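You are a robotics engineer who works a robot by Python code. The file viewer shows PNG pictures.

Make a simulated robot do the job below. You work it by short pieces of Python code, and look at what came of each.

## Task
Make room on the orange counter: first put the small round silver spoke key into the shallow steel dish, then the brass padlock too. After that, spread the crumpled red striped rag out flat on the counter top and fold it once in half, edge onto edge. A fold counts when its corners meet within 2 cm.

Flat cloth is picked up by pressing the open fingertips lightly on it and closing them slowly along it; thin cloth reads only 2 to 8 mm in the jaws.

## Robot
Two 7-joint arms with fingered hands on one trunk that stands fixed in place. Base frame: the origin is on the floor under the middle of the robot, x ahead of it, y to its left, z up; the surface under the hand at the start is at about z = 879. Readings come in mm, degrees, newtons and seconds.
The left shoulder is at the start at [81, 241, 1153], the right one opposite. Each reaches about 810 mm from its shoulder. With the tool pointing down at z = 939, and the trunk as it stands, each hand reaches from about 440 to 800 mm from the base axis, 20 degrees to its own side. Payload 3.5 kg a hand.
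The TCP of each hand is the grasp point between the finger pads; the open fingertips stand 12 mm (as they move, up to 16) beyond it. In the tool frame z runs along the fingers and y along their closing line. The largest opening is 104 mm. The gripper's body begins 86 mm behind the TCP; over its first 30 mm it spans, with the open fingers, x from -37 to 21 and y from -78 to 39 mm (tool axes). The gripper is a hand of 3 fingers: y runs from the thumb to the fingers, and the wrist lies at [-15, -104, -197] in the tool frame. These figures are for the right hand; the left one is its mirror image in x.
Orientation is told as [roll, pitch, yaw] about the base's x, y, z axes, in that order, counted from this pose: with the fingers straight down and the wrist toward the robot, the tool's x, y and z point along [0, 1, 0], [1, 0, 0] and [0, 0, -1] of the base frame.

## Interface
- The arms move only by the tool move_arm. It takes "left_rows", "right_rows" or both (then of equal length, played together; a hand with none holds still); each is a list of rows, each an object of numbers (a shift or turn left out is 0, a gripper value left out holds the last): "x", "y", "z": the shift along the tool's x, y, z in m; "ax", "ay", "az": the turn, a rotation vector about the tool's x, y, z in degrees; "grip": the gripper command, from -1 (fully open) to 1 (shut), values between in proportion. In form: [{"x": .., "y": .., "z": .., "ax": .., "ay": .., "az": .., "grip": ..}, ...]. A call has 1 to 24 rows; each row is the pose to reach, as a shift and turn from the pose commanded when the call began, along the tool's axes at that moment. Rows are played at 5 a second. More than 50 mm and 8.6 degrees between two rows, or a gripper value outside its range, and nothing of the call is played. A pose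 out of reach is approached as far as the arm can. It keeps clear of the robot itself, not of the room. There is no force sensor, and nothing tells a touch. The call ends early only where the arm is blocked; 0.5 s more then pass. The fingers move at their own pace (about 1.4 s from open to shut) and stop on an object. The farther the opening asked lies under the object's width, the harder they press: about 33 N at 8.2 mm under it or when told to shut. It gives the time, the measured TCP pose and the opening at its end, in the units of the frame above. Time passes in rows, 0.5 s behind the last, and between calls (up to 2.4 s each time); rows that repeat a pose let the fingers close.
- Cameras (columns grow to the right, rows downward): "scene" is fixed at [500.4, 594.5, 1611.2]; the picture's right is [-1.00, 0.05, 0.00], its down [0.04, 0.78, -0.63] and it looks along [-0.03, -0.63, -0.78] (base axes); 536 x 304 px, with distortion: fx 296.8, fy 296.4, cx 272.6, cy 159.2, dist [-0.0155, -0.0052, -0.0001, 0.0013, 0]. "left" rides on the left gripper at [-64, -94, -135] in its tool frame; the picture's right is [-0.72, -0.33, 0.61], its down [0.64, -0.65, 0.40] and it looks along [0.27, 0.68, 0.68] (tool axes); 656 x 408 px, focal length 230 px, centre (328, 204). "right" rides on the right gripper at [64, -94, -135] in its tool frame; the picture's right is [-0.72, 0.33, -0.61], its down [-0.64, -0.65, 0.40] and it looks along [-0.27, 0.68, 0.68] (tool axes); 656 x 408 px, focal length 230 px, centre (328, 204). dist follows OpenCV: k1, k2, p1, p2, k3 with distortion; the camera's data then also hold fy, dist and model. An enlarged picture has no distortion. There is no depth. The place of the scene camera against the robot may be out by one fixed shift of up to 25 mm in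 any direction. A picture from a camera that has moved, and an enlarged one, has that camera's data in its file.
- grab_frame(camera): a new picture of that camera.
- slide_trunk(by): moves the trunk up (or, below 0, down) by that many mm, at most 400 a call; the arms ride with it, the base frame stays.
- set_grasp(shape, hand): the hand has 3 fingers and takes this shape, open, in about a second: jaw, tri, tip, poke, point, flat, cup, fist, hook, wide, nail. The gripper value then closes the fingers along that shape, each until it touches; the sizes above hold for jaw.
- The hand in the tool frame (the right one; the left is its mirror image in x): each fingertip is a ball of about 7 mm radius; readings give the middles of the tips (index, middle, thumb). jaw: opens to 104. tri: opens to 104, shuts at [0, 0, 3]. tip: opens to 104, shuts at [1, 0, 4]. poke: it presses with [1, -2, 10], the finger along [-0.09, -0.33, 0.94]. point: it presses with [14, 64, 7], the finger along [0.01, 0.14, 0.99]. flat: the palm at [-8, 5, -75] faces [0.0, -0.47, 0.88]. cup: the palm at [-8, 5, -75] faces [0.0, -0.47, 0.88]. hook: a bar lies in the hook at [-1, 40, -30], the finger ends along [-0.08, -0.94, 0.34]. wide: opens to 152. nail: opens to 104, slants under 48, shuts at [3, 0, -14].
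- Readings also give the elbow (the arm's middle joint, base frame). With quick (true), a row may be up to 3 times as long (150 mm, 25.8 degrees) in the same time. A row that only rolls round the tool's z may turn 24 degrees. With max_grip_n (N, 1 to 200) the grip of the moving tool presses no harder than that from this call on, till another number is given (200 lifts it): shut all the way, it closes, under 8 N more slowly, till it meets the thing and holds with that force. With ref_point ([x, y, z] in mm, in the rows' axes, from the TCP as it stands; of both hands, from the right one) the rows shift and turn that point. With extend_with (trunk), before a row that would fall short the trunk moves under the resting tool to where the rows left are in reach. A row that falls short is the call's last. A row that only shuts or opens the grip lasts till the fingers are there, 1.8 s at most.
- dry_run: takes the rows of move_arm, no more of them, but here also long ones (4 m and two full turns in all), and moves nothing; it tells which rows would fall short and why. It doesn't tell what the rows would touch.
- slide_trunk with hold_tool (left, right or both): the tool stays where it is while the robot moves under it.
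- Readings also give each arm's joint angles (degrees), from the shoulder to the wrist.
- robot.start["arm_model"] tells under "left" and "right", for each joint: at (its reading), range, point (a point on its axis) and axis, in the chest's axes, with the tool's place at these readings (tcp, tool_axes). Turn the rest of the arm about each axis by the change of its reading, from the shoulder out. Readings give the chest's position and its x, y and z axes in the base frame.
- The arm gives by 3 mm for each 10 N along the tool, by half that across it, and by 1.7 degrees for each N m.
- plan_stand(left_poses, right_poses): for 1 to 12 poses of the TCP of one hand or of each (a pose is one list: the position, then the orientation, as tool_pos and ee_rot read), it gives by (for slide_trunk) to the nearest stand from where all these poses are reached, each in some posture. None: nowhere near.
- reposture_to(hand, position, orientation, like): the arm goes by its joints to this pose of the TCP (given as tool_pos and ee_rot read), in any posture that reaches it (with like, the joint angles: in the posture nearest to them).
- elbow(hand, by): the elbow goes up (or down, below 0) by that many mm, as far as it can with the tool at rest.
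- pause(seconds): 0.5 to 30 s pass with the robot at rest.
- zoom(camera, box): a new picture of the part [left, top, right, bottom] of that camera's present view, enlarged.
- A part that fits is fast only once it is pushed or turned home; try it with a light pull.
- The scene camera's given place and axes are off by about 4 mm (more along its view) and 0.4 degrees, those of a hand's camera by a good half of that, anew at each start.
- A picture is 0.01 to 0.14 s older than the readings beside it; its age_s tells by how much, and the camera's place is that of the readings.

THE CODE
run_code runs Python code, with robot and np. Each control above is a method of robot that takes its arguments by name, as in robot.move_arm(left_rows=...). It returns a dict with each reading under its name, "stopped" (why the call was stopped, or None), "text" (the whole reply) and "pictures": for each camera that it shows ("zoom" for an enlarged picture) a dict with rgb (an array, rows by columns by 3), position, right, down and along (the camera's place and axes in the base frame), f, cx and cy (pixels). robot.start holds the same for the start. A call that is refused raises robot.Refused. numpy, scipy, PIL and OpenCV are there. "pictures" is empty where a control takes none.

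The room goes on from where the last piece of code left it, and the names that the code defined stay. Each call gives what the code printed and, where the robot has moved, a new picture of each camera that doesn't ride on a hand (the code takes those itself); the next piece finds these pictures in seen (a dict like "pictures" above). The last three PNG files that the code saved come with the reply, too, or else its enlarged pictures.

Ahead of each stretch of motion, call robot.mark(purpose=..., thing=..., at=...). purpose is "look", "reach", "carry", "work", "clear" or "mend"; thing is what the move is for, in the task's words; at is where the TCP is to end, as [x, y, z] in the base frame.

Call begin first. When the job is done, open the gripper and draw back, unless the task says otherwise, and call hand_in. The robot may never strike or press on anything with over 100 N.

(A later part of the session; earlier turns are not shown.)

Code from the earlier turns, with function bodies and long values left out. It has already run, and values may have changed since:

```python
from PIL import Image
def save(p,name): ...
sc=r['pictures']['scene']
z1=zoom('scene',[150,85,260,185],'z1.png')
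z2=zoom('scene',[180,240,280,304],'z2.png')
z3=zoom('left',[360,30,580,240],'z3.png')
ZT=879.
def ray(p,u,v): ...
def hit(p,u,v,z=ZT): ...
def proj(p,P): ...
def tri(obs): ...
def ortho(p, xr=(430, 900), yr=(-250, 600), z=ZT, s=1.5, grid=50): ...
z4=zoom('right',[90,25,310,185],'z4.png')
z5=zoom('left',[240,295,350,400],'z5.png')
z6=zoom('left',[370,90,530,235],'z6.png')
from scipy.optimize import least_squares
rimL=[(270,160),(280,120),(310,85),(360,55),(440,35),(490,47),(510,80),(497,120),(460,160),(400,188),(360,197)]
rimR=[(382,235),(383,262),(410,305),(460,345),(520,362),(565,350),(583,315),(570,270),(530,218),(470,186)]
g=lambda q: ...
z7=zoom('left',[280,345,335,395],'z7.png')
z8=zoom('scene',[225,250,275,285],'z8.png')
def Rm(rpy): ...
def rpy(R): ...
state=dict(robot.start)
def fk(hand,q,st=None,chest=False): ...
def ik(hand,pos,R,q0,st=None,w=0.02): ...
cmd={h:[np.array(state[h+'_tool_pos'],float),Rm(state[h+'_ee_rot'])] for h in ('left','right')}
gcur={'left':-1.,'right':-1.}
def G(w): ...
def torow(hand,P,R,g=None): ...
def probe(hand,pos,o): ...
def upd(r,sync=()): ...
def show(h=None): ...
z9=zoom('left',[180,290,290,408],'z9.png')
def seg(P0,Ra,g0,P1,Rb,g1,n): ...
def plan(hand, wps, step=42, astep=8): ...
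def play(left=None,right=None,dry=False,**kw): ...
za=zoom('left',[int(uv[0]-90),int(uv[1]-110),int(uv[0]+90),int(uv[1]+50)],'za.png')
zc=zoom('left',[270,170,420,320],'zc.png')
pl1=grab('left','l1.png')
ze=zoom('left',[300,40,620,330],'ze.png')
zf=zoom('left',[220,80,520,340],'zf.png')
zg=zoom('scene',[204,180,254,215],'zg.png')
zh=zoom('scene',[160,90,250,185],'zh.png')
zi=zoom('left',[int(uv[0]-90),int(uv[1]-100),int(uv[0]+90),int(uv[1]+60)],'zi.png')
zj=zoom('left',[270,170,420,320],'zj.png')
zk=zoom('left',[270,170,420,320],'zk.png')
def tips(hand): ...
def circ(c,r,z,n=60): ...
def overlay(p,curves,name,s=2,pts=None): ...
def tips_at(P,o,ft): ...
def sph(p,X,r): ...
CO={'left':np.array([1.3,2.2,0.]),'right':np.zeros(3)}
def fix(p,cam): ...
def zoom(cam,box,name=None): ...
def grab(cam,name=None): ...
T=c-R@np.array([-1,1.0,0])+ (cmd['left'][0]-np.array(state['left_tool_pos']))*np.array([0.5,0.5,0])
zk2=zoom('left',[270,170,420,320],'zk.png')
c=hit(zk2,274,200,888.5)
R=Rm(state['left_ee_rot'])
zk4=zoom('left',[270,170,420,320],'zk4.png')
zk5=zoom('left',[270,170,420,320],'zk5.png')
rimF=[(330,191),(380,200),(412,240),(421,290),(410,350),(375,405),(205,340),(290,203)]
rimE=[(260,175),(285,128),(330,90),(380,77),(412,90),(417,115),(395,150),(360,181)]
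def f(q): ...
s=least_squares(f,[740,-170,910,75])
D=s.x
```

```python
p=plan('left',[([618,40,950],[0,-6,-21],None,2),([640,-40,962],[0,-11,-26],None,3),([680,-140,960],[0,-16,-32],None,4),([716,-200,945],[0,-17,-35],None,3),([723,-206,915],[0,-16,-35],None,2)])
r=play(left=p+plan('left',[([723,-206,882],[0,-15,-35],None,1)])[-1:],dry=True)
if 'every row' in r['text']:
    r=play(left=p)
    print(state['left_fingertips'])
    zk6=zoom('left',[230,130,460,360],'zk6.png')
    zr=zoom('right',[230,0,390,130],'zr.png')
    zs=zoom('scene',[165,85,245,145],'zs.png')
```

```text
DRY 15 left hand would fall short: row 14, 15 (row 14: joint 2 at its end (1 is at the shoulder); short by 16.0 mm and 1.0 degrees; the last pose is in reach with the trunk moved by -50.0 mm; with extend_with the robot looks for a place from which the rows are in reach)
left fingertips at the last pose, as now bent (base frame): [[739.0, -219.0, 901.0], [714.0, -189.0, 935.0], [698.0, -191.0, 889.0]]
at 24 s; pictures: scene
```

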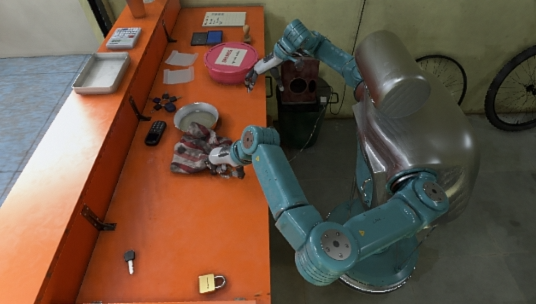

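```python
def mk(pos,o):
    x,y=pos[:2]
    return plan('left',[([618,40,950],[0,-6,-21],None,2),([640,-40,962],[0,-11,-26],None,3),([680,-140,960],[o[0],o[1]-1,-32],None,4),([x-7,y+6,945],[o[0],o[1]-2,o[2]],None,3),([x,y,915],[o[0],o[1]-1,o[2]],None,2),(pos,o,None,2)])
for pos,o in (([723,-206,882],[0,-18,-35]),([723,-206,882],[-6,-15,-35]),([723,-206,882],[-8,-13,-30]),([723,-206,882],[-12,-12,-25]),([720,-200,882],[0,-16,-35]),([720,-200,882],[-6,-14,-32]),([720,-200,882],[-10,-10,-25]),([720,-200,882],[0,-16,-42])):
    print(pos,o,ik('left',np.array(pos),Rm(o),[100,0,-50,40,40,-60,20]))
    r=robot.dry_run(left_rows=[torow('left',*q) for q in mk(pos,o)]); print('   ',r['text'].split('\n')[0][:150])
```

```text
[723, -206, 882] [0, -18, -35] (array([108.6, -23. , -72. ,  29.8,  54.5, -45.8,  23. ]), np.float64(0.1), np.float64(0.0))
    every row is in reach
[723, -206, 882] [-6, -15, -35] (array([113.5, -23. , -86.9,  23.8,  82.7, -41.1,  16.4]), np.float64(2.7), np.float64(0.9))
    left hand would fall short: row 14, 15, 16 (row 14: joint 2 at its end (1 is at the shoulder); short by 8.0 mm and 0.0 degrees; the last pose is in re
[723, -206, 882] [-8, -13, -30] (array([114.2, -23. , -88.4,  24.9,  80.5, -42.6,  24.7]), np.float64(4.6), np.float64(1.5))
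    left hand would fall short: row 13, 14, 15, 16 (row 13: joint 2 at its end (1 is at the shoulder); short by 8.0 mm and 0.0 degrees; the last pose is i
[723, -206, 882] [-12, -12, -25] (array([114.1, -23. , -88.2,  24.8,  79.6, -43.2,  30.8]), np.float64(4.1), np.float64(1.4))
    left hand would fall short: row 14, 15, 16 (row 14: joint 2 at its end (1 is at the shoulder); short by 16.0 mm and 1.0 degrees; the last pose is in r
[720, -200, 882] [0, -16, -35] (array([108.2, -23. , -68.2,  29.8,  52.9, -49. ,  20.9]), np.float64(0.1), np.float64(0.0))
    every row is in reach
[720, -200, 882] [-6, -14, -32] (array([112.8, -23. , -81.9,  25. ,  74. , -44.9,  21.4]), np.float64(0.7), np.float64(0.2))
    every row is in reach
[720, -200, 882] [-10, -10, -25] (array([114.9, -23. , -88.5,  25.1,  79.4, -46. ,  30.9]), np.float64(4.6), np.float64(1.6))
    left hand would fall short: row 13, 14, 15, 16 (row 13: joint 2 at its end (1 is at the shoulder); short by 8.0 mm and 1.0 degrees; the last pose is i
[720, -200, 882] [0, -16, -42] (array([108.4, -23. , -65.9,  26. ,  61.8, -46.6,   6.6]), np.float64(0.1), np.float64(0.0))
    every row is in reach
at 24 s; pictures: scene
```

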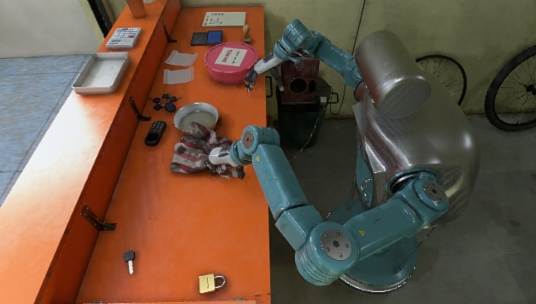

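```python
p=mk([722,-202,883],[0,-17,-38])
r=play(left=p,dry=True)
if 'every row' in r['text']:
    r=play(left=p[:-2]+[(p[-3][0]+np.array([0,0,-7]),p[-2][1],p[-2][2])])
    print(state['left_fingertips'])
    zk6=zoom('left',[230,130,460,360],'zk6.png')
    zr=zoom('right',[230,0,390,130],'zr.png')
    zs=zoom('scene',[165,85,245,145],'zs.png')
```

```text
DRY 16 every row is in reach
left fingertips at the last pose, as now bent (base frame): [[737.0, -216.0, 902.0], [712.0, -184.0, 935.0], [698.0, -185.0, 889.0]]
left [720.1, -203.5, 906.8] [0.0, -17.1, -38.2] w 36.1 q [115.4, -22.1, -83.0, 28.0, 73.9, -44.2, 17.6] elb [409.5, 102.0, 1030.4]
stopped None t 26.9 chest [120.2, -0.1, 1008.5] [0.9415, 0.0, -0.337]
[[-1.4, 25.0, -14.4], [9.3, -2.9, -57.3], [-0.8, -25.8, -15.2]]
at 27 s; pictures: scene, zk6.png, zr.png, zs.png
```

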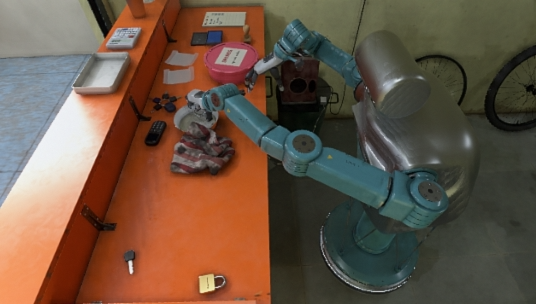

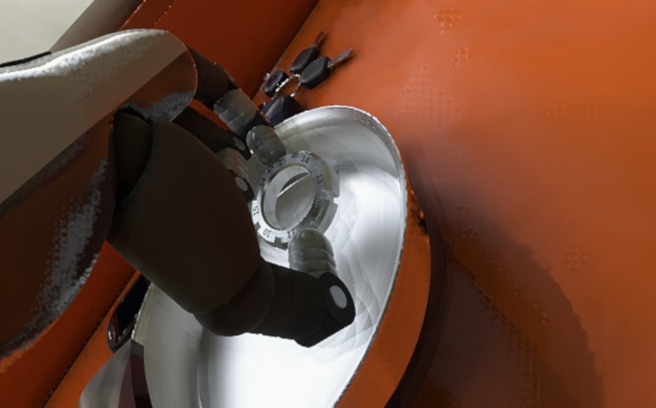

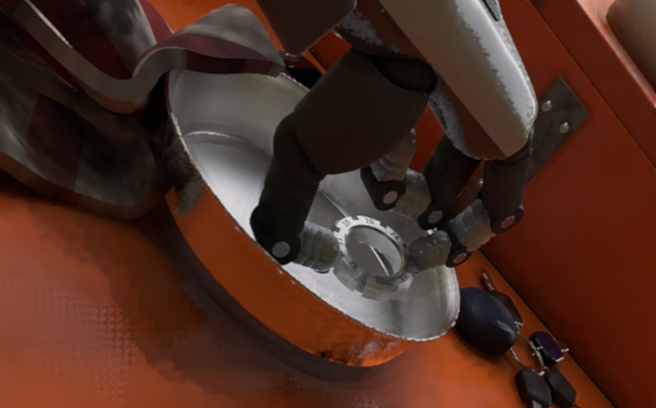

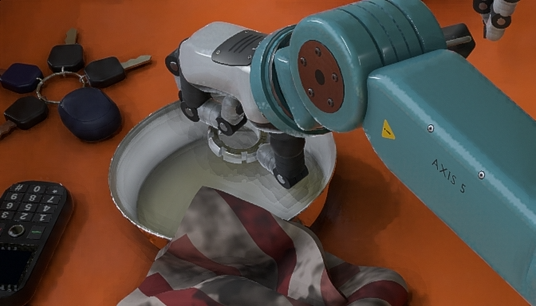

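```python
X,e=tri([(zk6,338,297),(zr,282,249)]); print(X,e, Rm(state['left_ee_rot']).T@(X-np.array(state['left_tool_pos'])), np.hypot(*(X[:2]-D[:2])))
X,e=tri([(zk6,289,197),(zr,371,250)]); print(X,e, np.hypot(*(X[:2]-D[:2])))
print(tips('left'))
```

```text
[ 676.9 -177.8  912. ] [0.8 0.8] [ -6.51872052 -46.10973428 -19.62571495] 50.716205285095874
[ 716.2 -201.4  920.7] [0.7 0.7] 29.528033471603415
[[ 734.6846814  -216.75850738  927.91442754]
 [ 710.43244192 -184.05816624  960.7142228 ]
 [ 696.71414786 -186.11514607  913.74181343]]
at 27 s; pictures: none, as the robot has not moved
```

```python
o=[0,-16.5,-38]
r=play(left=plan('left',[([724,-202,894],o,None,1),([724,-202,887.5],o,None,1)]))
zk6=zoom('left',[230,130,460,360],'zk6.png')
robot.mark(purpose='clear',thing='spoke key',at=[716,-197,940])
r=play(left=plan('left',[([725,-203,889],o,52,1),([725,-203,890],o,52,2)]),max_grip_n=200)
zr=zoom('right',[230,0,390,130],'zr.png')
zk7=zoom('left',[230,130,460,360],'zk7.png')
```

```text
!! off left [-3.   1.1  6.4]
left [721.0, -200.9, 893.9] [0.0, -15.6, -37.9] w 36.4 q [116.3, -23.9, -89.0, 24.1, 82.1, -43.2, 15.0] elb [400.3, 92.1, 1028.3]
stopped None t 27.8 chest [121.4, 0.3, 1005.5] [0.9412, 0.0, -0.3379]
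!! off left [-3.  -0.3  6.4]
left [722.0, -203.3, 896.4] [0.1, -16.2, -38.2] w 51.1 q [116.4, -24.3, -88.6, 23.2, 82.2, -42.9, 14.3] elb [398.6, 92.1, 1034.9]
stopped None t 29.2 chest [121.5, 0.3, 1005.4] [0.9411, 0.0, -0.338]
at 29 s; pictures: scene, zk6.png, zr.png, zk7.png
```

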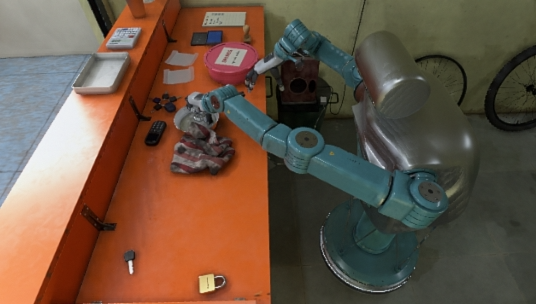

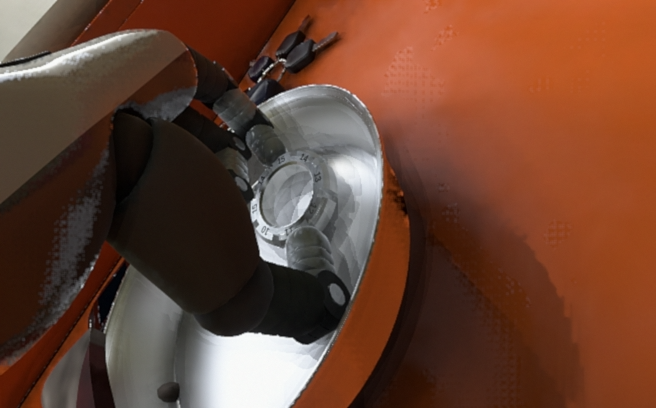

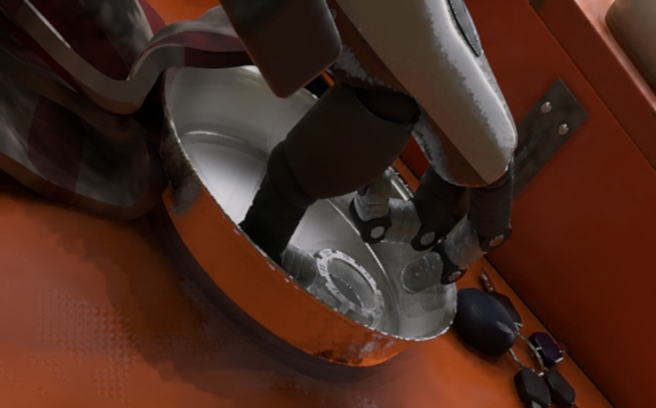

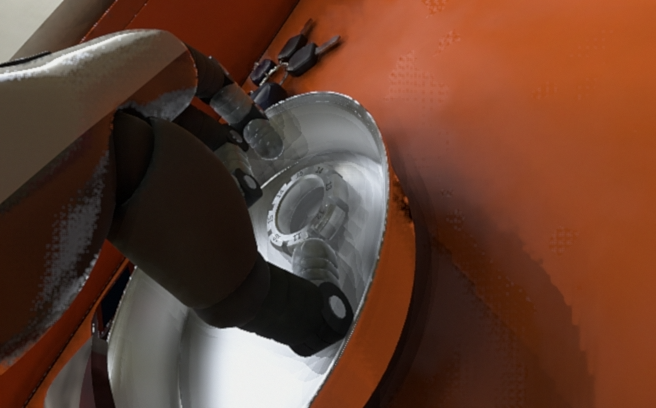

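```python
X,e=tri([(zk7,300,204),(zr,350,286)]); print(X,e); print(tips('left'))
overlay(zk7,[circ(X,14.5,X[2]),circ(X,20.5,X[2]-4)],'ov.png')
```

```text
[ 722.4 -203.4  902.1] [1.1 1.1]
[[ 744.59928539 -220.72723211  916.45851143]
 [ 713.61344061 -185.10186136  942.05011907]
 [ 696.78621507 -182.46936217  900.33567999]]
at 29 s; pictures: ov.png
```

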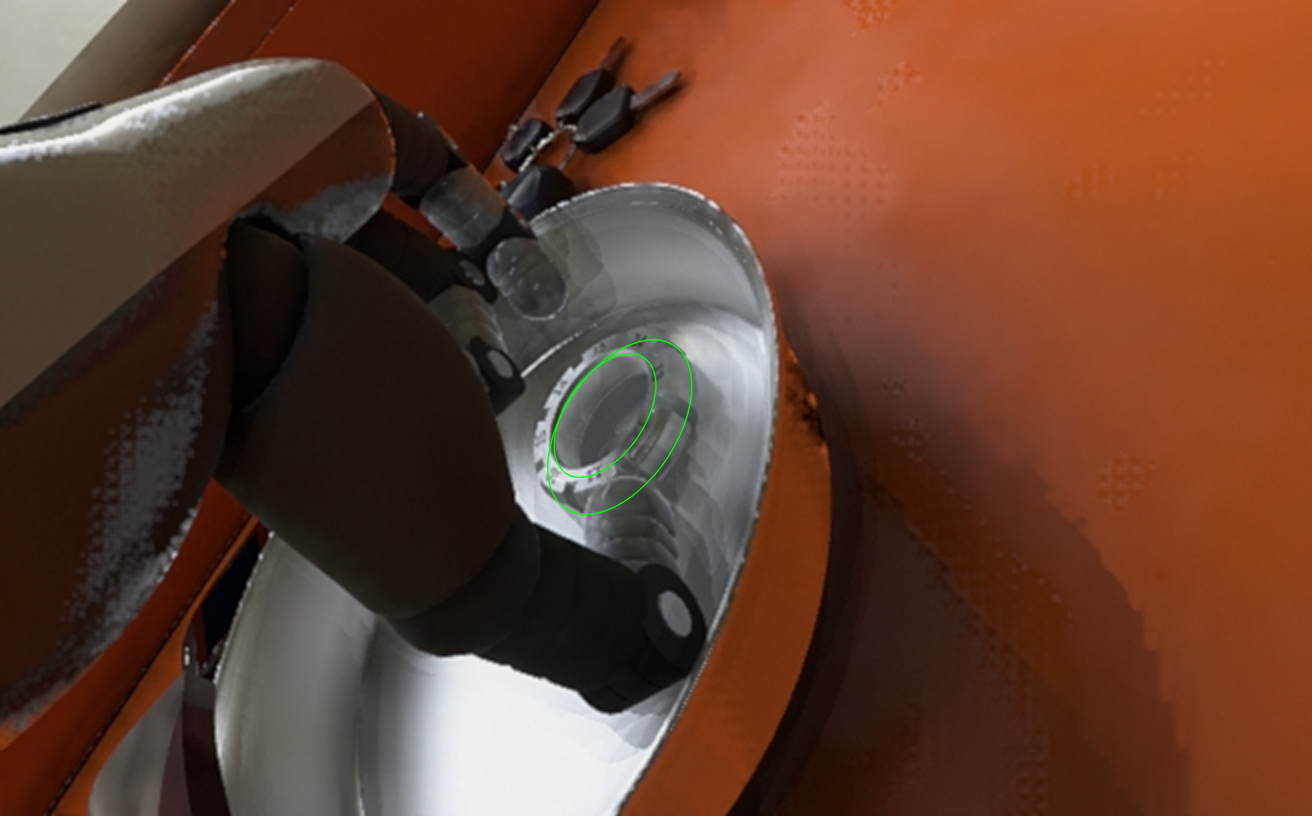

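```python
cmd['left'][0]=np.array([723,-203,895.])+0*cmd['left'][0] if False else cmd['left'][0]
r=play(left=plan('left',[([722,-201,905],[0,-17,-38],None,1),([716,-195,950],[0,-18,-37],None,2),([690,-120,990],[0,-14,-30],None)]))
zm=zoom('left',[280,90,580,380],'zm.png')
robot.mark(purpose='reach',thing='brass padlock',at=[637,368,891])
zs=zoom('scene',[165,85,245,145],'zs.png')
# padlock from earlier views
for z in (891,893,895):
    print(z,[hit(z5,*q,z).round(1)[:2] for q in [(233,103),(277,56),(297,113),(247,162)]],[hit(z9,*q,z).round(1)[:2] for q in [(203,85),(246,33),(251,97),(203,152)]])
print('apex',tri([(z5,287,190),(z9,234,186),(za,212,212)]))
```

```text
left [690.1, -120.6, 988.6] [0.2, -14.0, -30.0] w 51.1 q [130.4, -2.3, -90.8, 60.1, 77.8, -57.2, 40.7] elb [420.2, 199.8, 1108.9]
stopped None t 30.9 chest [122.2, -1.3, 1005.5] [0.9407, 0.0001, -0.3393]
891 [array([661.5, 390.8]), array([667.6, 354.1]), array([635.3, 348.4]), array([630.2, 387.5])] [array([662.4, 388.5]), array([669.1, 354.3]), array([636.7, 349.1]), array([630.6, 385. ])]
893 [array([660.3, 388.7]), array([666.4, 352.2]), array([634.2, 346.6]), array([629.2, 385.4])] [array([660.3, 384.8]), array([666.9, 351. ]), array([634.8, 345.8]), array([628.8, 381.3])]
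895 [array([659.2, 386.6]), array([665.2, 350.3]), array([633.2, 344.7]), array([628.2, 383.3])] [array([658.2, 381.1]), array([664.8, 347.6]), array([633. , 342.5]), array([627. , 377.6])]
apex (array([609.6, 369.4, 886.1]), array([0.9, 0.6, 1.2]))
at 31 s; pictures: scene, zm.png, zs.png
```

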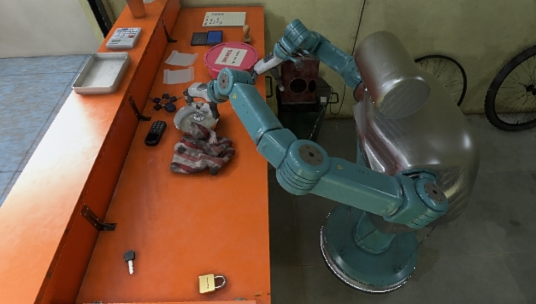

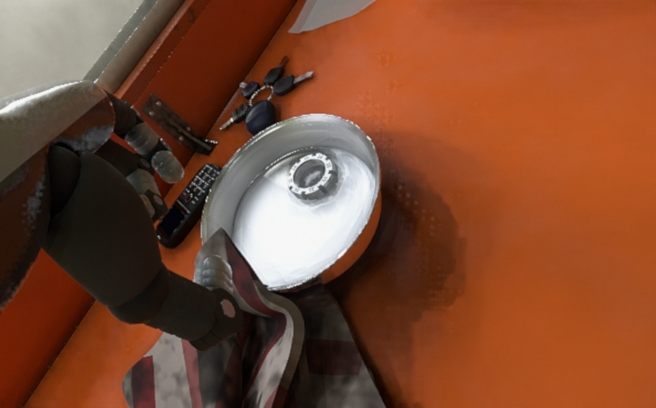

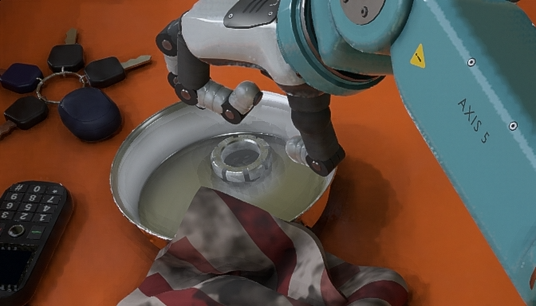

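```python
p=plan('left',[([660,60,990],[0,-7,-15],80),([636,290,955],[0,-1,5],104),([634,364,932],[0,-0.7,8],104)])
r=play(left=p)
r=robot.set_grasp(shape='jaw',hand='left'); upd(r); gcur['left']=-1.; print(state['left_fingertips'])
pl=grab('left'); uv=proj(pl,[640,368,890])[0];print(uv)
zn=zoom('left',[uv[0]-75,uv[1]-75,uv[0]+75,uv[1]+75],'zn.png')
zo=zoom('scene',[185,255,245,300],'zo.png')
```

```text
left [634.1, 363.3, 931.9] [0.2, -0.6, 7.8] w 96.5 q [136.0, 63.2, -100.0, 98.0, 77.6, -74.0, 44.0] elb [290.4, 499.5, 1066.2]
stopped None t 34.4 chest [123.1, -0.3, 1005.3] [0.9403, 0.0, -0.3402]
[[-6.0, 57.2, 3.6], [11.5, 52.6, 4.0], [-0.2, -58.7, 2.3]]
[356.82204868 256.61161455]
at 36 s; pictures: scene, zn.png, zo.png
```

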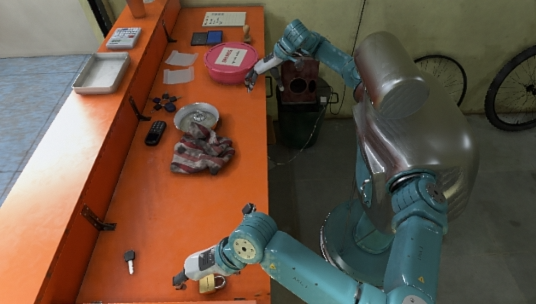

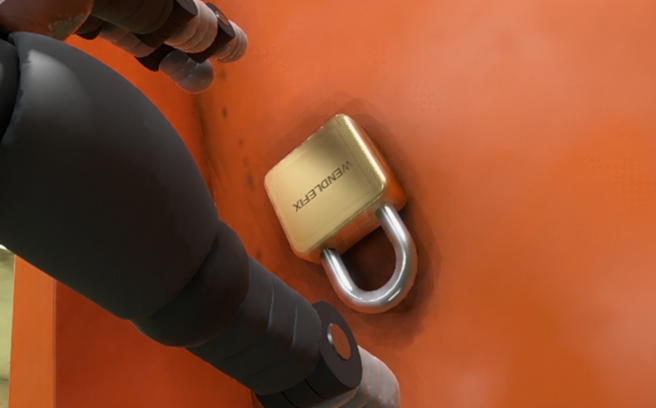

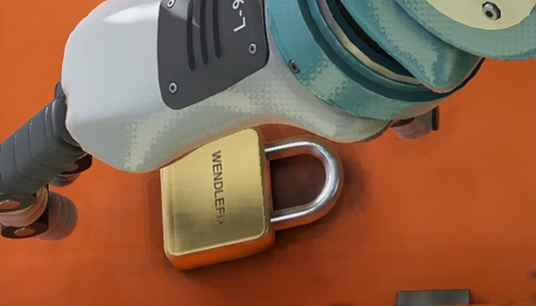

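```python
print('text W',tri([(zn,348,165),(z5,275,99),(z9,240,79)]),'text X',tri([(zn,297,208),(z5,249,128),(z9,213,112)]))
def lock(c,a,h=14,L=34,W=38,SL=26,SW=24):
    u=np.array([np.cos(np.radians(a)),np.sin(np.radians(a)),0]);v=np.array([-u[1],u[0],0]);c=np.array([c[0],c[1],0.])
    def box(z): return np.array([c+u*i*L/2+v*j*W/2+[0,0,z] for i,j in((1,1),(1,-1),(-1,-1),(-1,1),(1,1))])
    t=np.linspace(-np.pi/2,np.pi/2,15)
    sh=[c-u*L/2-v*SW/2]+[c-u*(L/2+SL-SW/2+SW/2*np.cos(k))+v*SW/2*np.sin(k) for k in t]+[c-u*L/2+v*SW/2]
    return [box(ZT),box(ZT+h),np.array(sh)+[0,0,ZT+h/2]]
for z in (892,894): print([hit(zn,*q,z).round(1)[:2] for q in [(262,180),(342,110),(391,185),(300,262)]])
print([hit(zn,*q,886).round(1)[:2] for q in [(329,253),(385,210),(381,301)]])
overlay(zn,lock((647.5,368.5),7.5),'ov.png')
overlay(z9,lock((647.5,368.5),7.5),'ov2.png')
```

```text
text W (array([647.4, 356.2, 893.4]), array([0.7, 1.9, 1.3])) text X (array([644.8, 380.3, 891.1]), array([0.6, 1.6, 1.1]))
[array([661.6, 389.7]), array([668.4, 350.9]), array([634.6, 345.1]), array([627. , 383.9])]
[array([660.3, 388.5]), array([667. , 350.1]), array([633.6, 344.4]), array([626. , 382.8])]
[array([627.7, 375.9]), array([631.2, 352.2]), array([606.7, 364.2])]
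at 36 s; pictures: ov.png, ov2.png
```

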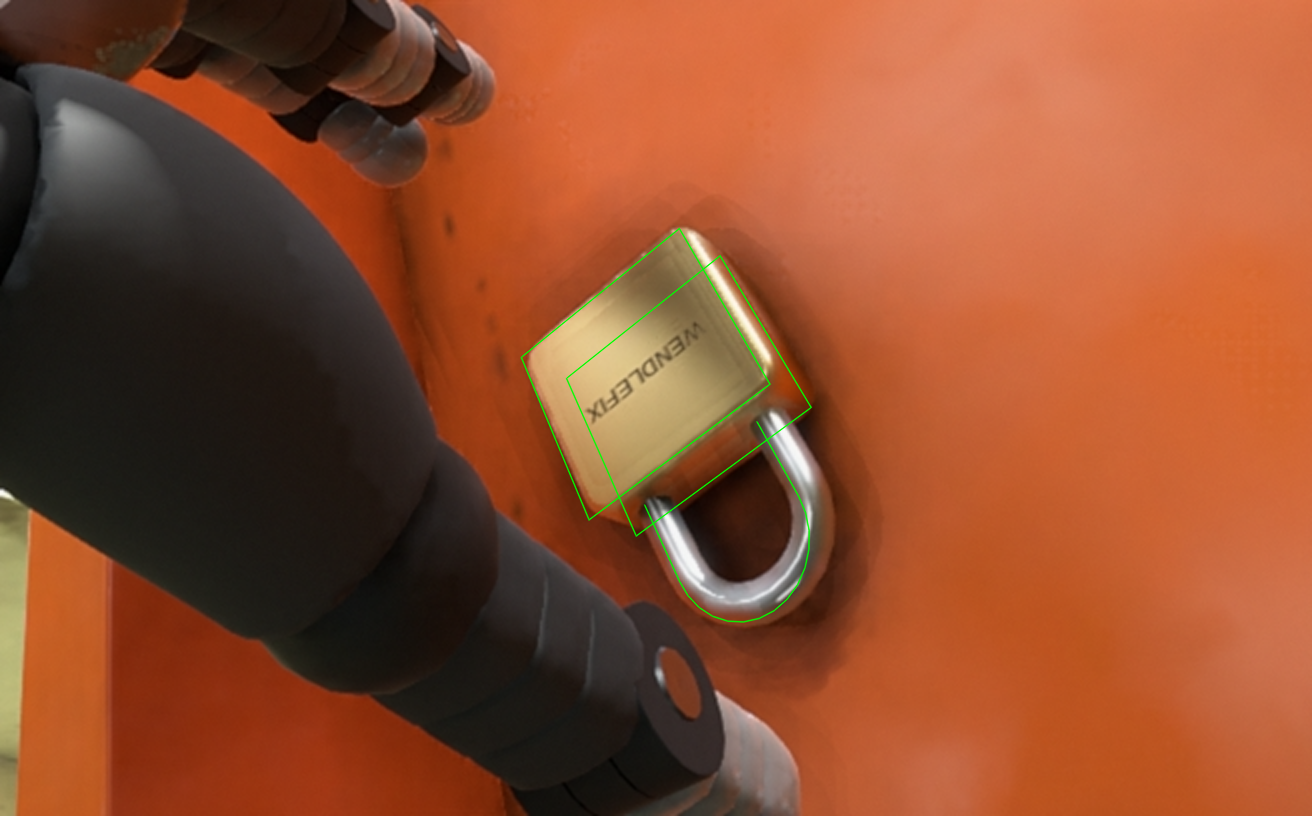

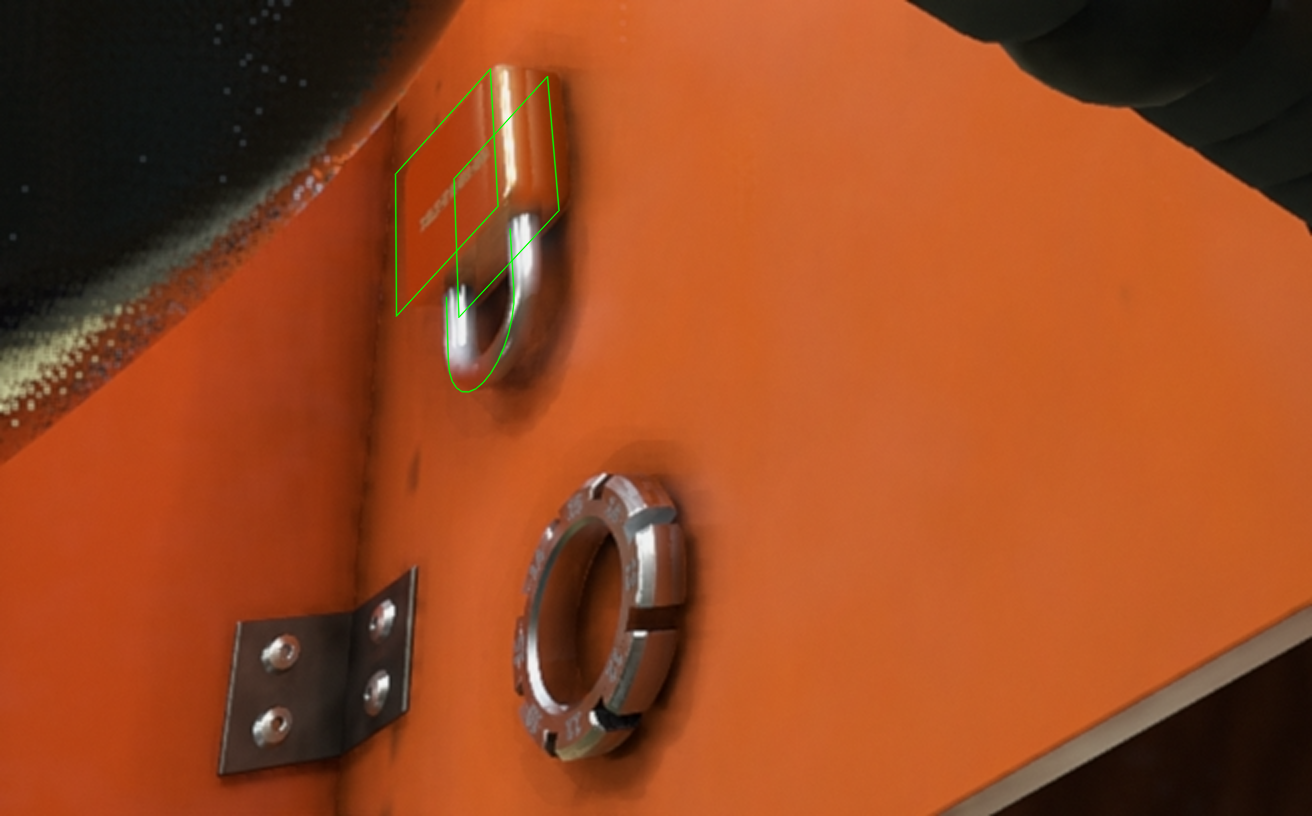

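```python
o=[0,-0.8,9]
r=play(left=plan('left',[([634.4,365.3,905],o,80,2),([634.4,365.3,890.3],o,78,2)]))
print(state['left_fingertips'])
zp=zoom('left',[270,170,420,320],'zp.png')
r=play(left=plan('left',[(None,None,0)]),max_grip_n=18)
print(state['left_fingertips'])
zq=zoom('left',[270,170,420,320],'zq.png')
zo=zoom('scene',[185,255,245,300],'zo.png')
```

```text
left [635.4, 366.1, 890.3] [0.2, -0.7, 8.7] w 76.1 q [133.7, 64.6, -103.8, 100.8, 73.9, -69.3, 48.0] elb [284.1, 500.6, 1053.2]
stopped None t 40.2 chest [122.3, -0.8, 1003.8] [0.9399, 0.0, -0.3415]
[[-6.2, 45.6, 4.3], [11.3, 46.6, 3.8], [-0.9, -46.8, 3.3]]
left [635.6, 366.1, 890.4] [0.3, -0.7, 8.7] w 58.7 q [133.7, 64.6, -103.8, 100.8, 73.9, -69.3, 48.0] elb [284.1, 500.6, 1053.2]
stopped None t 41.2 chest [122.4, -0.8, 1003.8] [0.9398, 0.0, -0.3416]
[[-5.8, 34.1, 3.9], [11.4, 35.6, 3.5], [-0.4, -39.2, 2.7]]
at 41 s; pictures: scene, zp.png, zq.png, zo.png
```

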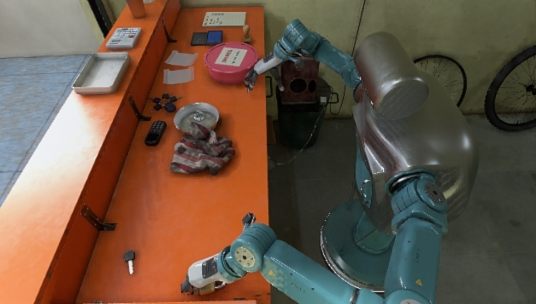

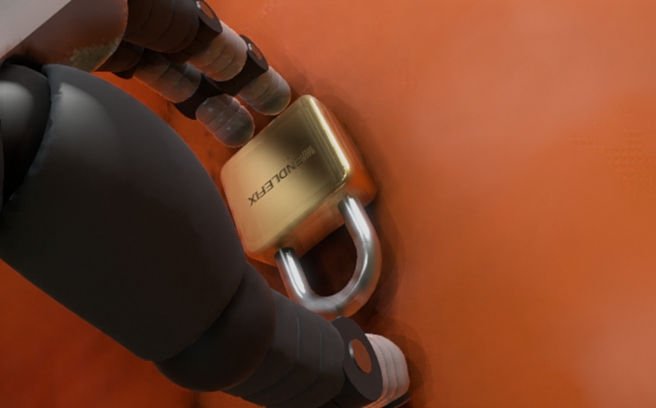

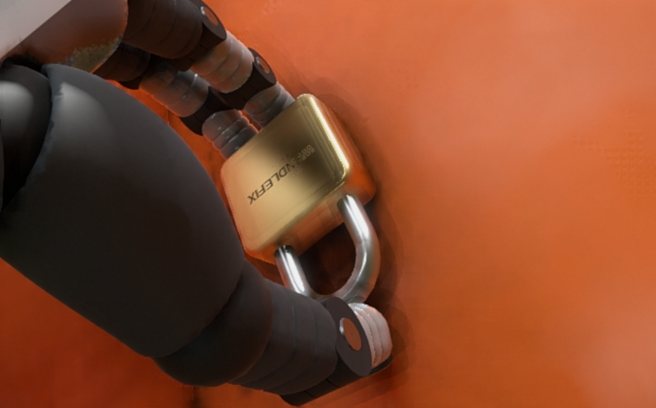

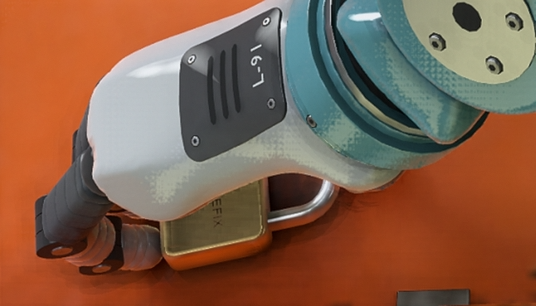

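```python
robot.mark(purpose='carry',thing='brass padlock',at=[738,-165,908])
r=play(left=plan('left',[([634.4,365,897],None,None,1),([635,355,904],None,None,1),([637,290,908],[0,-2,3],None,3)]))
print(state['left_fingertips'])
zq2=zoom('left',[270,170,420,320],'zq2.png')
r=play(left=plan('left',[([640,200,912],[0,-4,-5],None,3)]))
print(state['left_fingertips'])
zq3=zoom('left',[270,170,420,320])
Image.fromarray(np.hstack([z['rgb'][60:400,190:420] for z in (zq,zq2,zq3)])).resize((1380,680),Image.BICUBIC).save('cmp.png')
print('ring in dish',hit(zm,311,174,901),hit(zs,241,153,901))
```

```text
left [636.9, 289.8, 906.3] [0.2, -1.8, 3.0] w 24.8 q [133.9, 57.3, -102.0, 104.2, 74.0, -70.2, 53.3] elb [314.2, 478.1, 1069.7]
stopped None t 42.7 chest [122.2, -0.1, 1005.7] [0.9404, -0.0001, -0.3401]
[[-6.0, 19.0, 3.2], [10.9, 22.0, 3.8], [-1.2, -18.1, 2.0]]
left [639.4, 199.7, 910.4] [0.2, -3.4, -4.9] w 23.6 q [133.1, 47.1, -100.4, 105.3, 73.2, -68.7, 58.0] elb [350.2, 440.1, 1084.0]
stopped None t 43.8 chest [122.2, -0.4, 1004.4] [0.9399, -0.0001, -0.3415]
[[-5.8, 19.0, 4.0], [10.9, 22.0, 3.8], [-1.2, -18.1, 2.0]]
ring in dish [ 720.36585442 -203.12615419  901.        ] [ 714.78480081 -195.96828688  901.        ]
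at 44 s; pictures: scene, zq2.png, cmp.png
```

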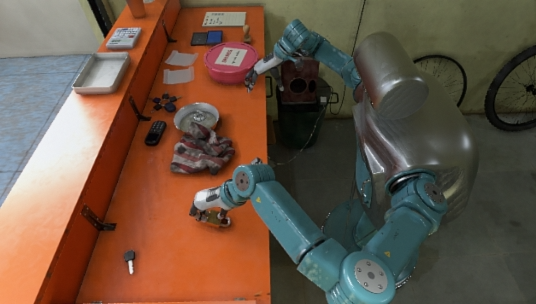

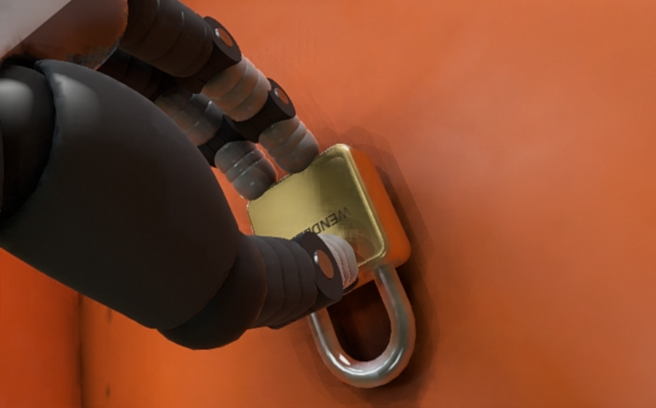

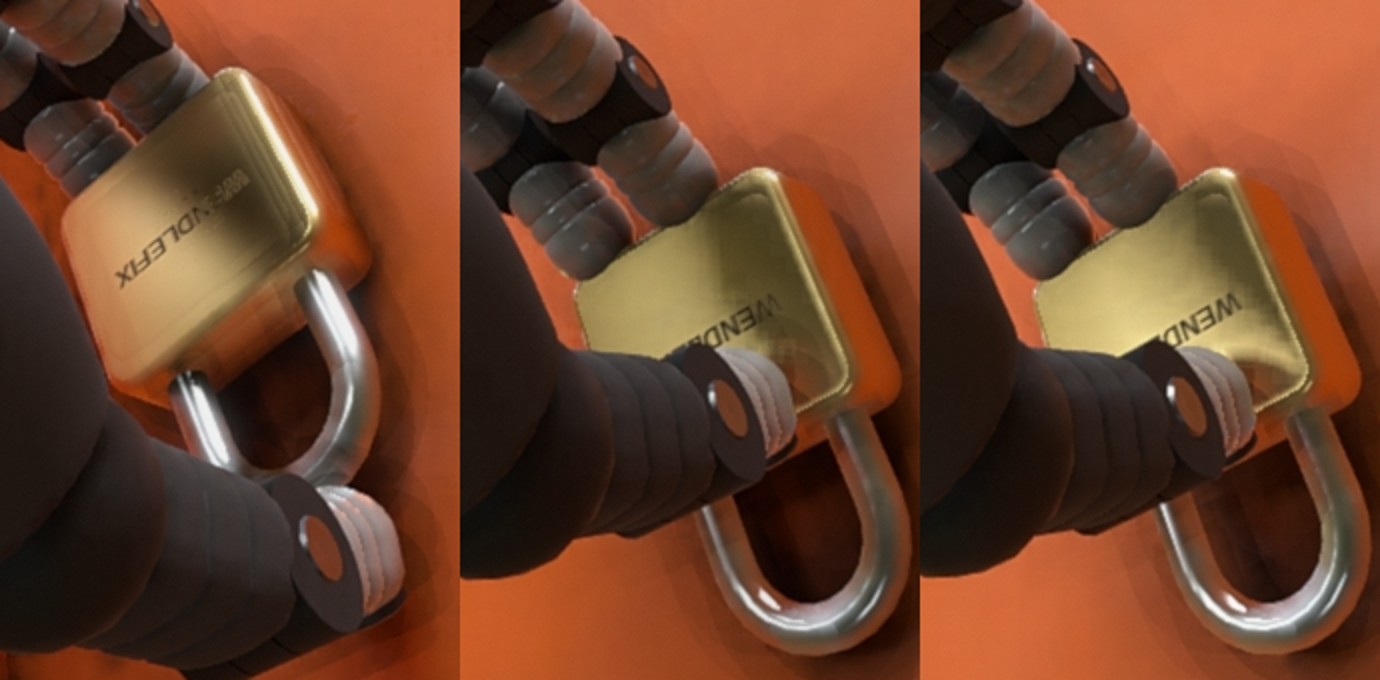

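```python
zo=zoom('scene',[188,198,244,236],'zo.png')
save(zq3,'zq3.png')
print(tips('left'))
overlay(zq3,[sph(zq3,t,7) for t in tips('left')],'ov.png')
```

```text
[[658.04057047 192.29471364 907.51367597]
 [662.43547702 208.67839186 907.94943311]
 [621.4144155  200.04452102 907.32590574]]
at 44 s; pictures: zo.png, zq3.png, ov.png
```

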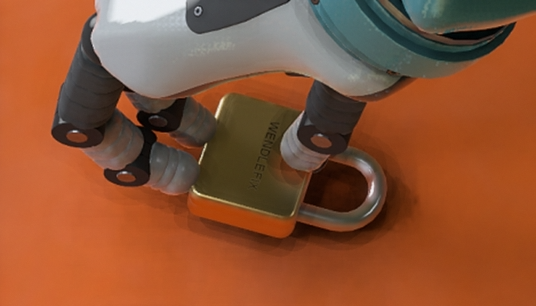

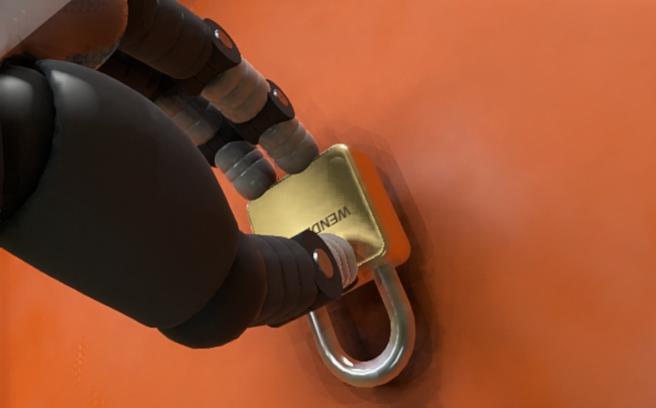

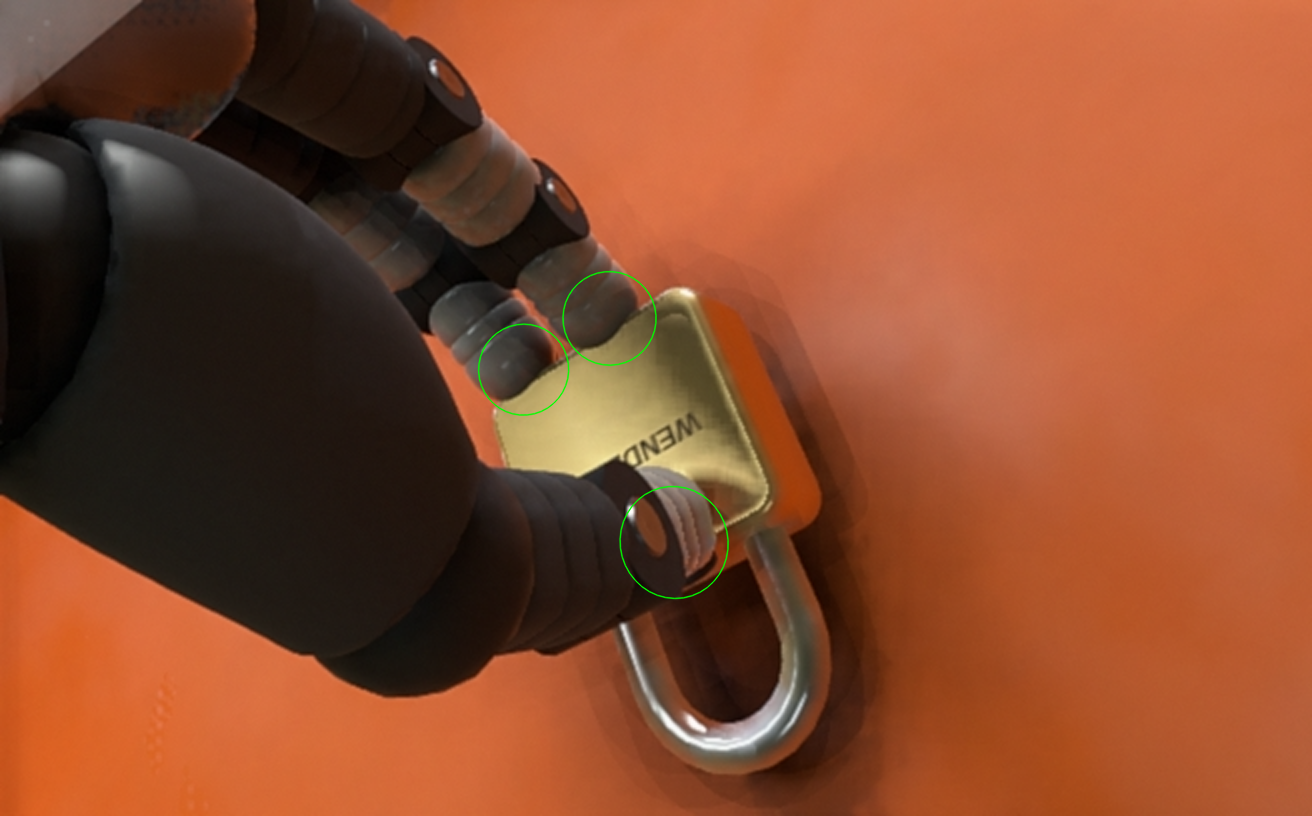

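```python
cal=[(z8,255,143,hit(za,342,271,888.5)),(zg,270,153,np.array([604.7,132.3,888.5])),(z2,160,206,np.array([647.5,367,893])),(zs,241,153,np.array([721,-203.2,901])),
     (z1,231,113,tri([(z4,456,200),(z6,363,34)])[0])]
def f(q):
    r=[]
    for p,u,v,X in cal:
        o,d=ray(p,u,v); r+=list(np.cross(X-(o+q),d))
    return r
s=least_squares(f,[0,0,0]); print(s.x,s.fun.round(1)); SO=s.x
def fix(p,cam):
    if p.get('fixed'): return p
    if cam in CO:
        p['position']=np.array(p['position'])+CO[cam][0]*np.array(p['right'])+CO[cam][1]*np.array(p['down'])+CO[cam][2]*np.array(p['along'])
    else: p['position']=np.array(p['position'])+SO
    p['fixed']=True
    return p
for p_ in (z1,z2,z8,zg,zs,zh,zo,sc): fix(p_,'scene')
print('apex',tri([(zq3,372,378),(zo,381,200)]))
print('far right top',tri([(zq3,343,147),(zo,228,95)]),'far left top',tri([(zq3,249,203),(zo,193,191)]),'W',tri([(zq3,348,211),(zo,275,124)]))
```

```text
[  7.32822968 -11.36534727  -4.45589712] [ 0.9 -1.2  0.5  0.9 -1.3  0.9 -0.4 -0.8  0.2  0.5  0.2 -0.  -1.7  2.2
 -2.9]
apex (array([601.5, 212.9, 889.6]), array([0.6, 0.6]))
far right top (array([651.2, 180.6, 906.8]), array([0.3, 0.3])) far left top (array([659.9, 215.6, 907.8]), array([0.6, 0.6])) W (array([635.6, 190.4, 903.5]), array([0.4, 0.4]))
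at 44 s; pictures: none, as the robot has not moved
```

```python
robot.mark(purpose='mend',thing='brass padlock',at=[637,203,891])
r=play(left=plan('left',[([641,200,906],[0,2,-5],None,1),([642,200,901],[0,5,-5],None,1),([642,200,901],[0,5,-5],46,1),([642,200,902],[0,5,-5],46,1)]))
p=plan('left',[([641,201,916],[0,2,0],56,1),([638,203,922],[0,-0.7,75],62)])
play(left=p,dry=True)
r=play(left=p)
pl=grab('left'); uv=proj(pl,[635,203,890])[0];print(uv)
zn=zoom('left',[uv[0]-75,uv[1]-75,uv[0]+75,uv[1]+75],'zn.png')
zo=zoom('scene',[188,198,244,236],'zo.png')
```

```text
left [641.7, 198.5, 901.4] [0.0, 5.1, -4.9] w 46.6 q [131.7, 42.9, -99.7, 96.2, 82.2, -72.4, 50.6] elb [368.0, 423.2, 1081.7]
stopped None t 45.7 chest [122.2, -0.6, 1004.4] [0.9399, 0.0, -0.3415]
DRY 11 every row is in reach
left fingertips at the last pose, as now bent (base frame): [[652.0, 230.0, 918.0], [636.0, 234.0, 918.0], [630.0, 172.0, 919.0]]
left [638.4, 201.7, 922.3] [0.3, -0.5, 75.0] w 60.5 q [140.6, 16.9, -115.9, 76.6, 91.7, -105.1, 123.5] elb [401.0, 303.6, 1137.7]
stopped None t 48.4 chest [122.1, -0.4, 1004.4] [0.9399, -0.0001, -0.3414]
[353.61818804 258.32443621]
at 48 s; pictures: scene, zn.png, zo.png
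```

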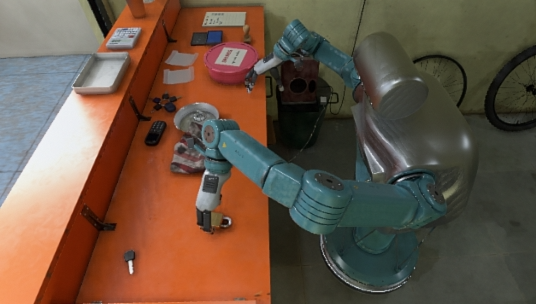

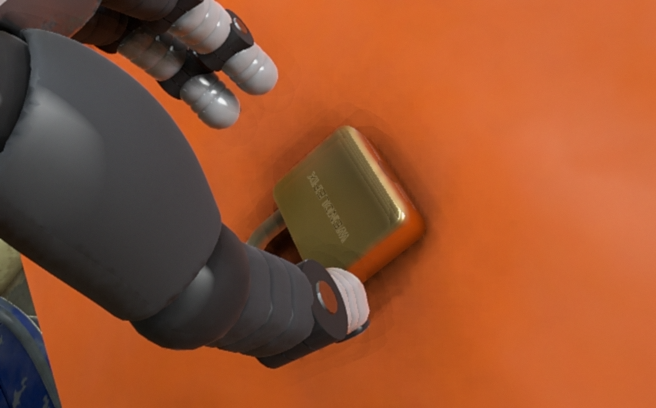

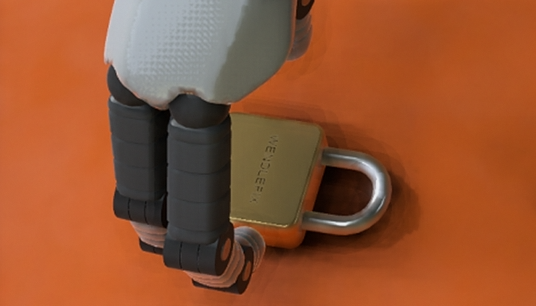

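```python
Cs=np.array([hit(zn,*q,893) for q in [(345,122),(407,218),(270,193)]]); print(Cs)
print('scene',[hit(zo,*q,893).round(1) for q in [(322,124),(299,226)]],hit(zo,381,198,886))
c=(Cs[1]+Cs[2])/2; a=np.degrees(np.arctan2(*(Cs[0]-Cs[1])[[1,0]])); print(c,a)
overlay(zn,lock(c,a-90,SL=23.5),'ov.png'); overlay(zo,lock(c,a-90,SL=23.5),'ov2.png')
```

```text
[[658.22662438 216.33510595 893.        ]
 [649.76413977 178.09164943 893.        ]
 [623.17994646 222.49878256 893.        ]]
scene [array([621.4, 185.7, 893. ]), array([626.9, 222.9, 893. ])] [601.42721719 210.59503856 886.        ]
[636.47204311 200.295216   893.        ] 77.52268662159092
at 48 s; pictures: ov.png, ov2.png
```

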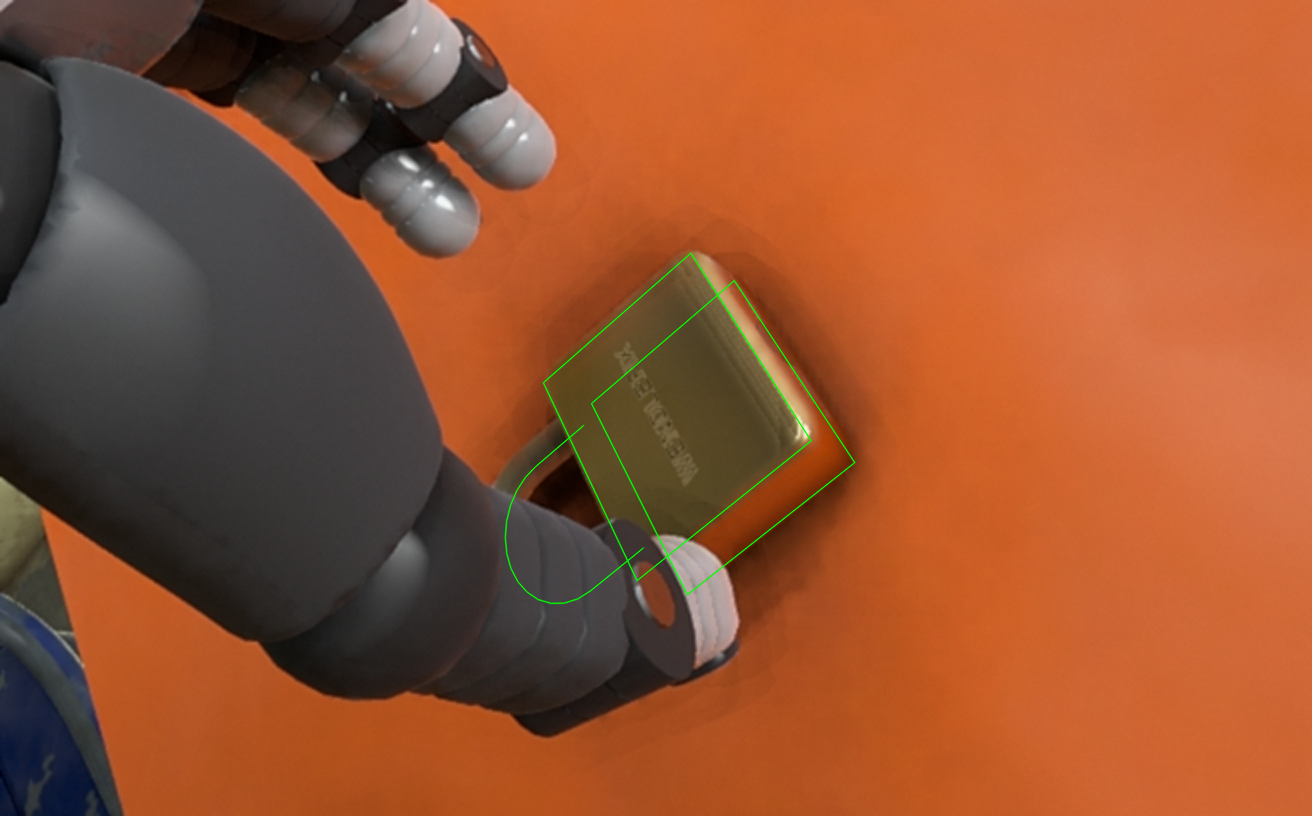

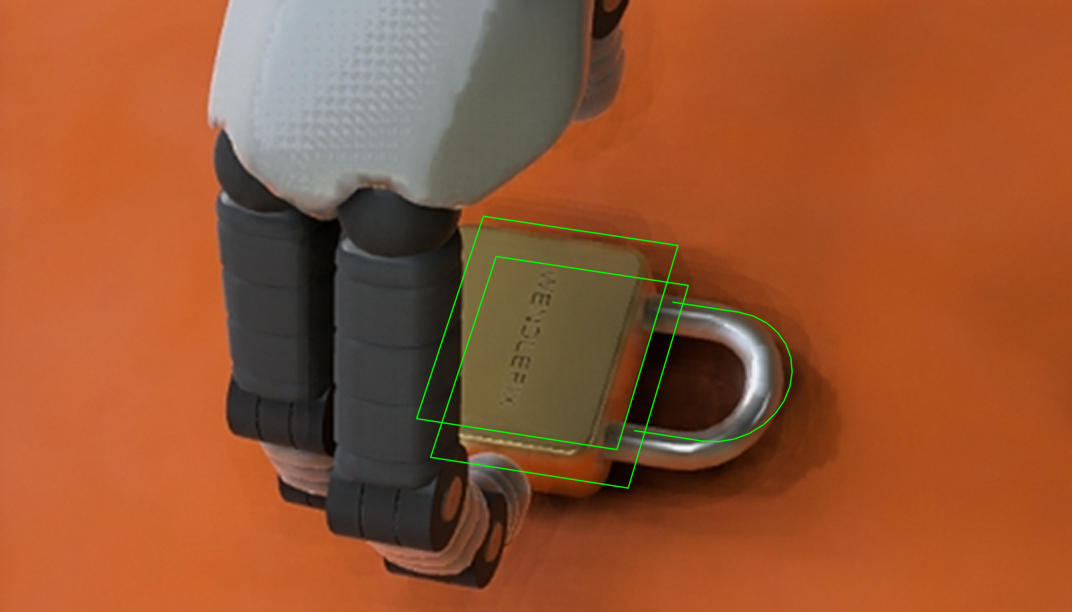

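```python
o=[0,-0.7,77.5]
r=play(left=plan('left',[([639,201,902],o,56,1),([639,201,890.5],o,56,2)]))
r=play(left=plan('left',[(None,None,0)]),max_grip_n=22)
print(state['left_fingertips'])
zq=zoom('left',[270,170,420,320])
robot.mark(purpose='carry',thing='brass padlock',at=[741,-168,909])
r=play(left=plan('left',[([639,201,900],o,None,1),([640,185,912],[0,-2,62],None,2),([640,150,920],[0,-3,38],None,3)]))
print(state['left_fingertips'])
zq2=zoom('left',[270,170,420,320])
Image.fromarray(np.hstack([z['rgb'][60:400,170:430] for z in (zq,zq2)])).resize((1040,680),Image.BICUBIC).save('cmp.png')
```

```text
left [640.2, 201.1, 891.8] [0.3, -0.4, 77.4] w 54.3 q [137.1, 16.5, -116.4, 76.9, 90.7, -104.1, 127.9] elb [411.7, 301.5, 1122.0]
stopped None t 49.5 chest [122.1, -0.6, 1004.5] [0.9399, 0.0, -0.3413]
left [639.1, 199.0, 892.2] [0.4, -0.4, 77.4] w 31.2 q [137.1, 16.5, -116.3, 77.0, 90.8, -104.1, 127.9] elb [411.1, 302.6, 1121.7]
stopped None t 51.3 chest [122.0, -0.7, 1004.5] [0.94, 0.0001, -0.3412]
[[-7.0, 20.7, 3.5], [11.2, 22.3, 4.4], [0.0, -27.3, 2.9]]
left [640.4, 149.0, 919.8] [0.1, -2.7, 38.1] w 30.6 q [141.8, 21.0, -112.9, 92.5, 80.8, -89.2, 104.5] elb [391.9, 324.8, 1146.7]
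stopped None t 53.3 chest [120.9, 0.7, 1008.0] [0.9415, 0.0, -0.3369]
[[-7.0, 20.7, 3.5], [11.2, 22.3, 4.4], [0.4, -26.9, 3.4]]
at 53 s; pictures: scene, cmp.png
```

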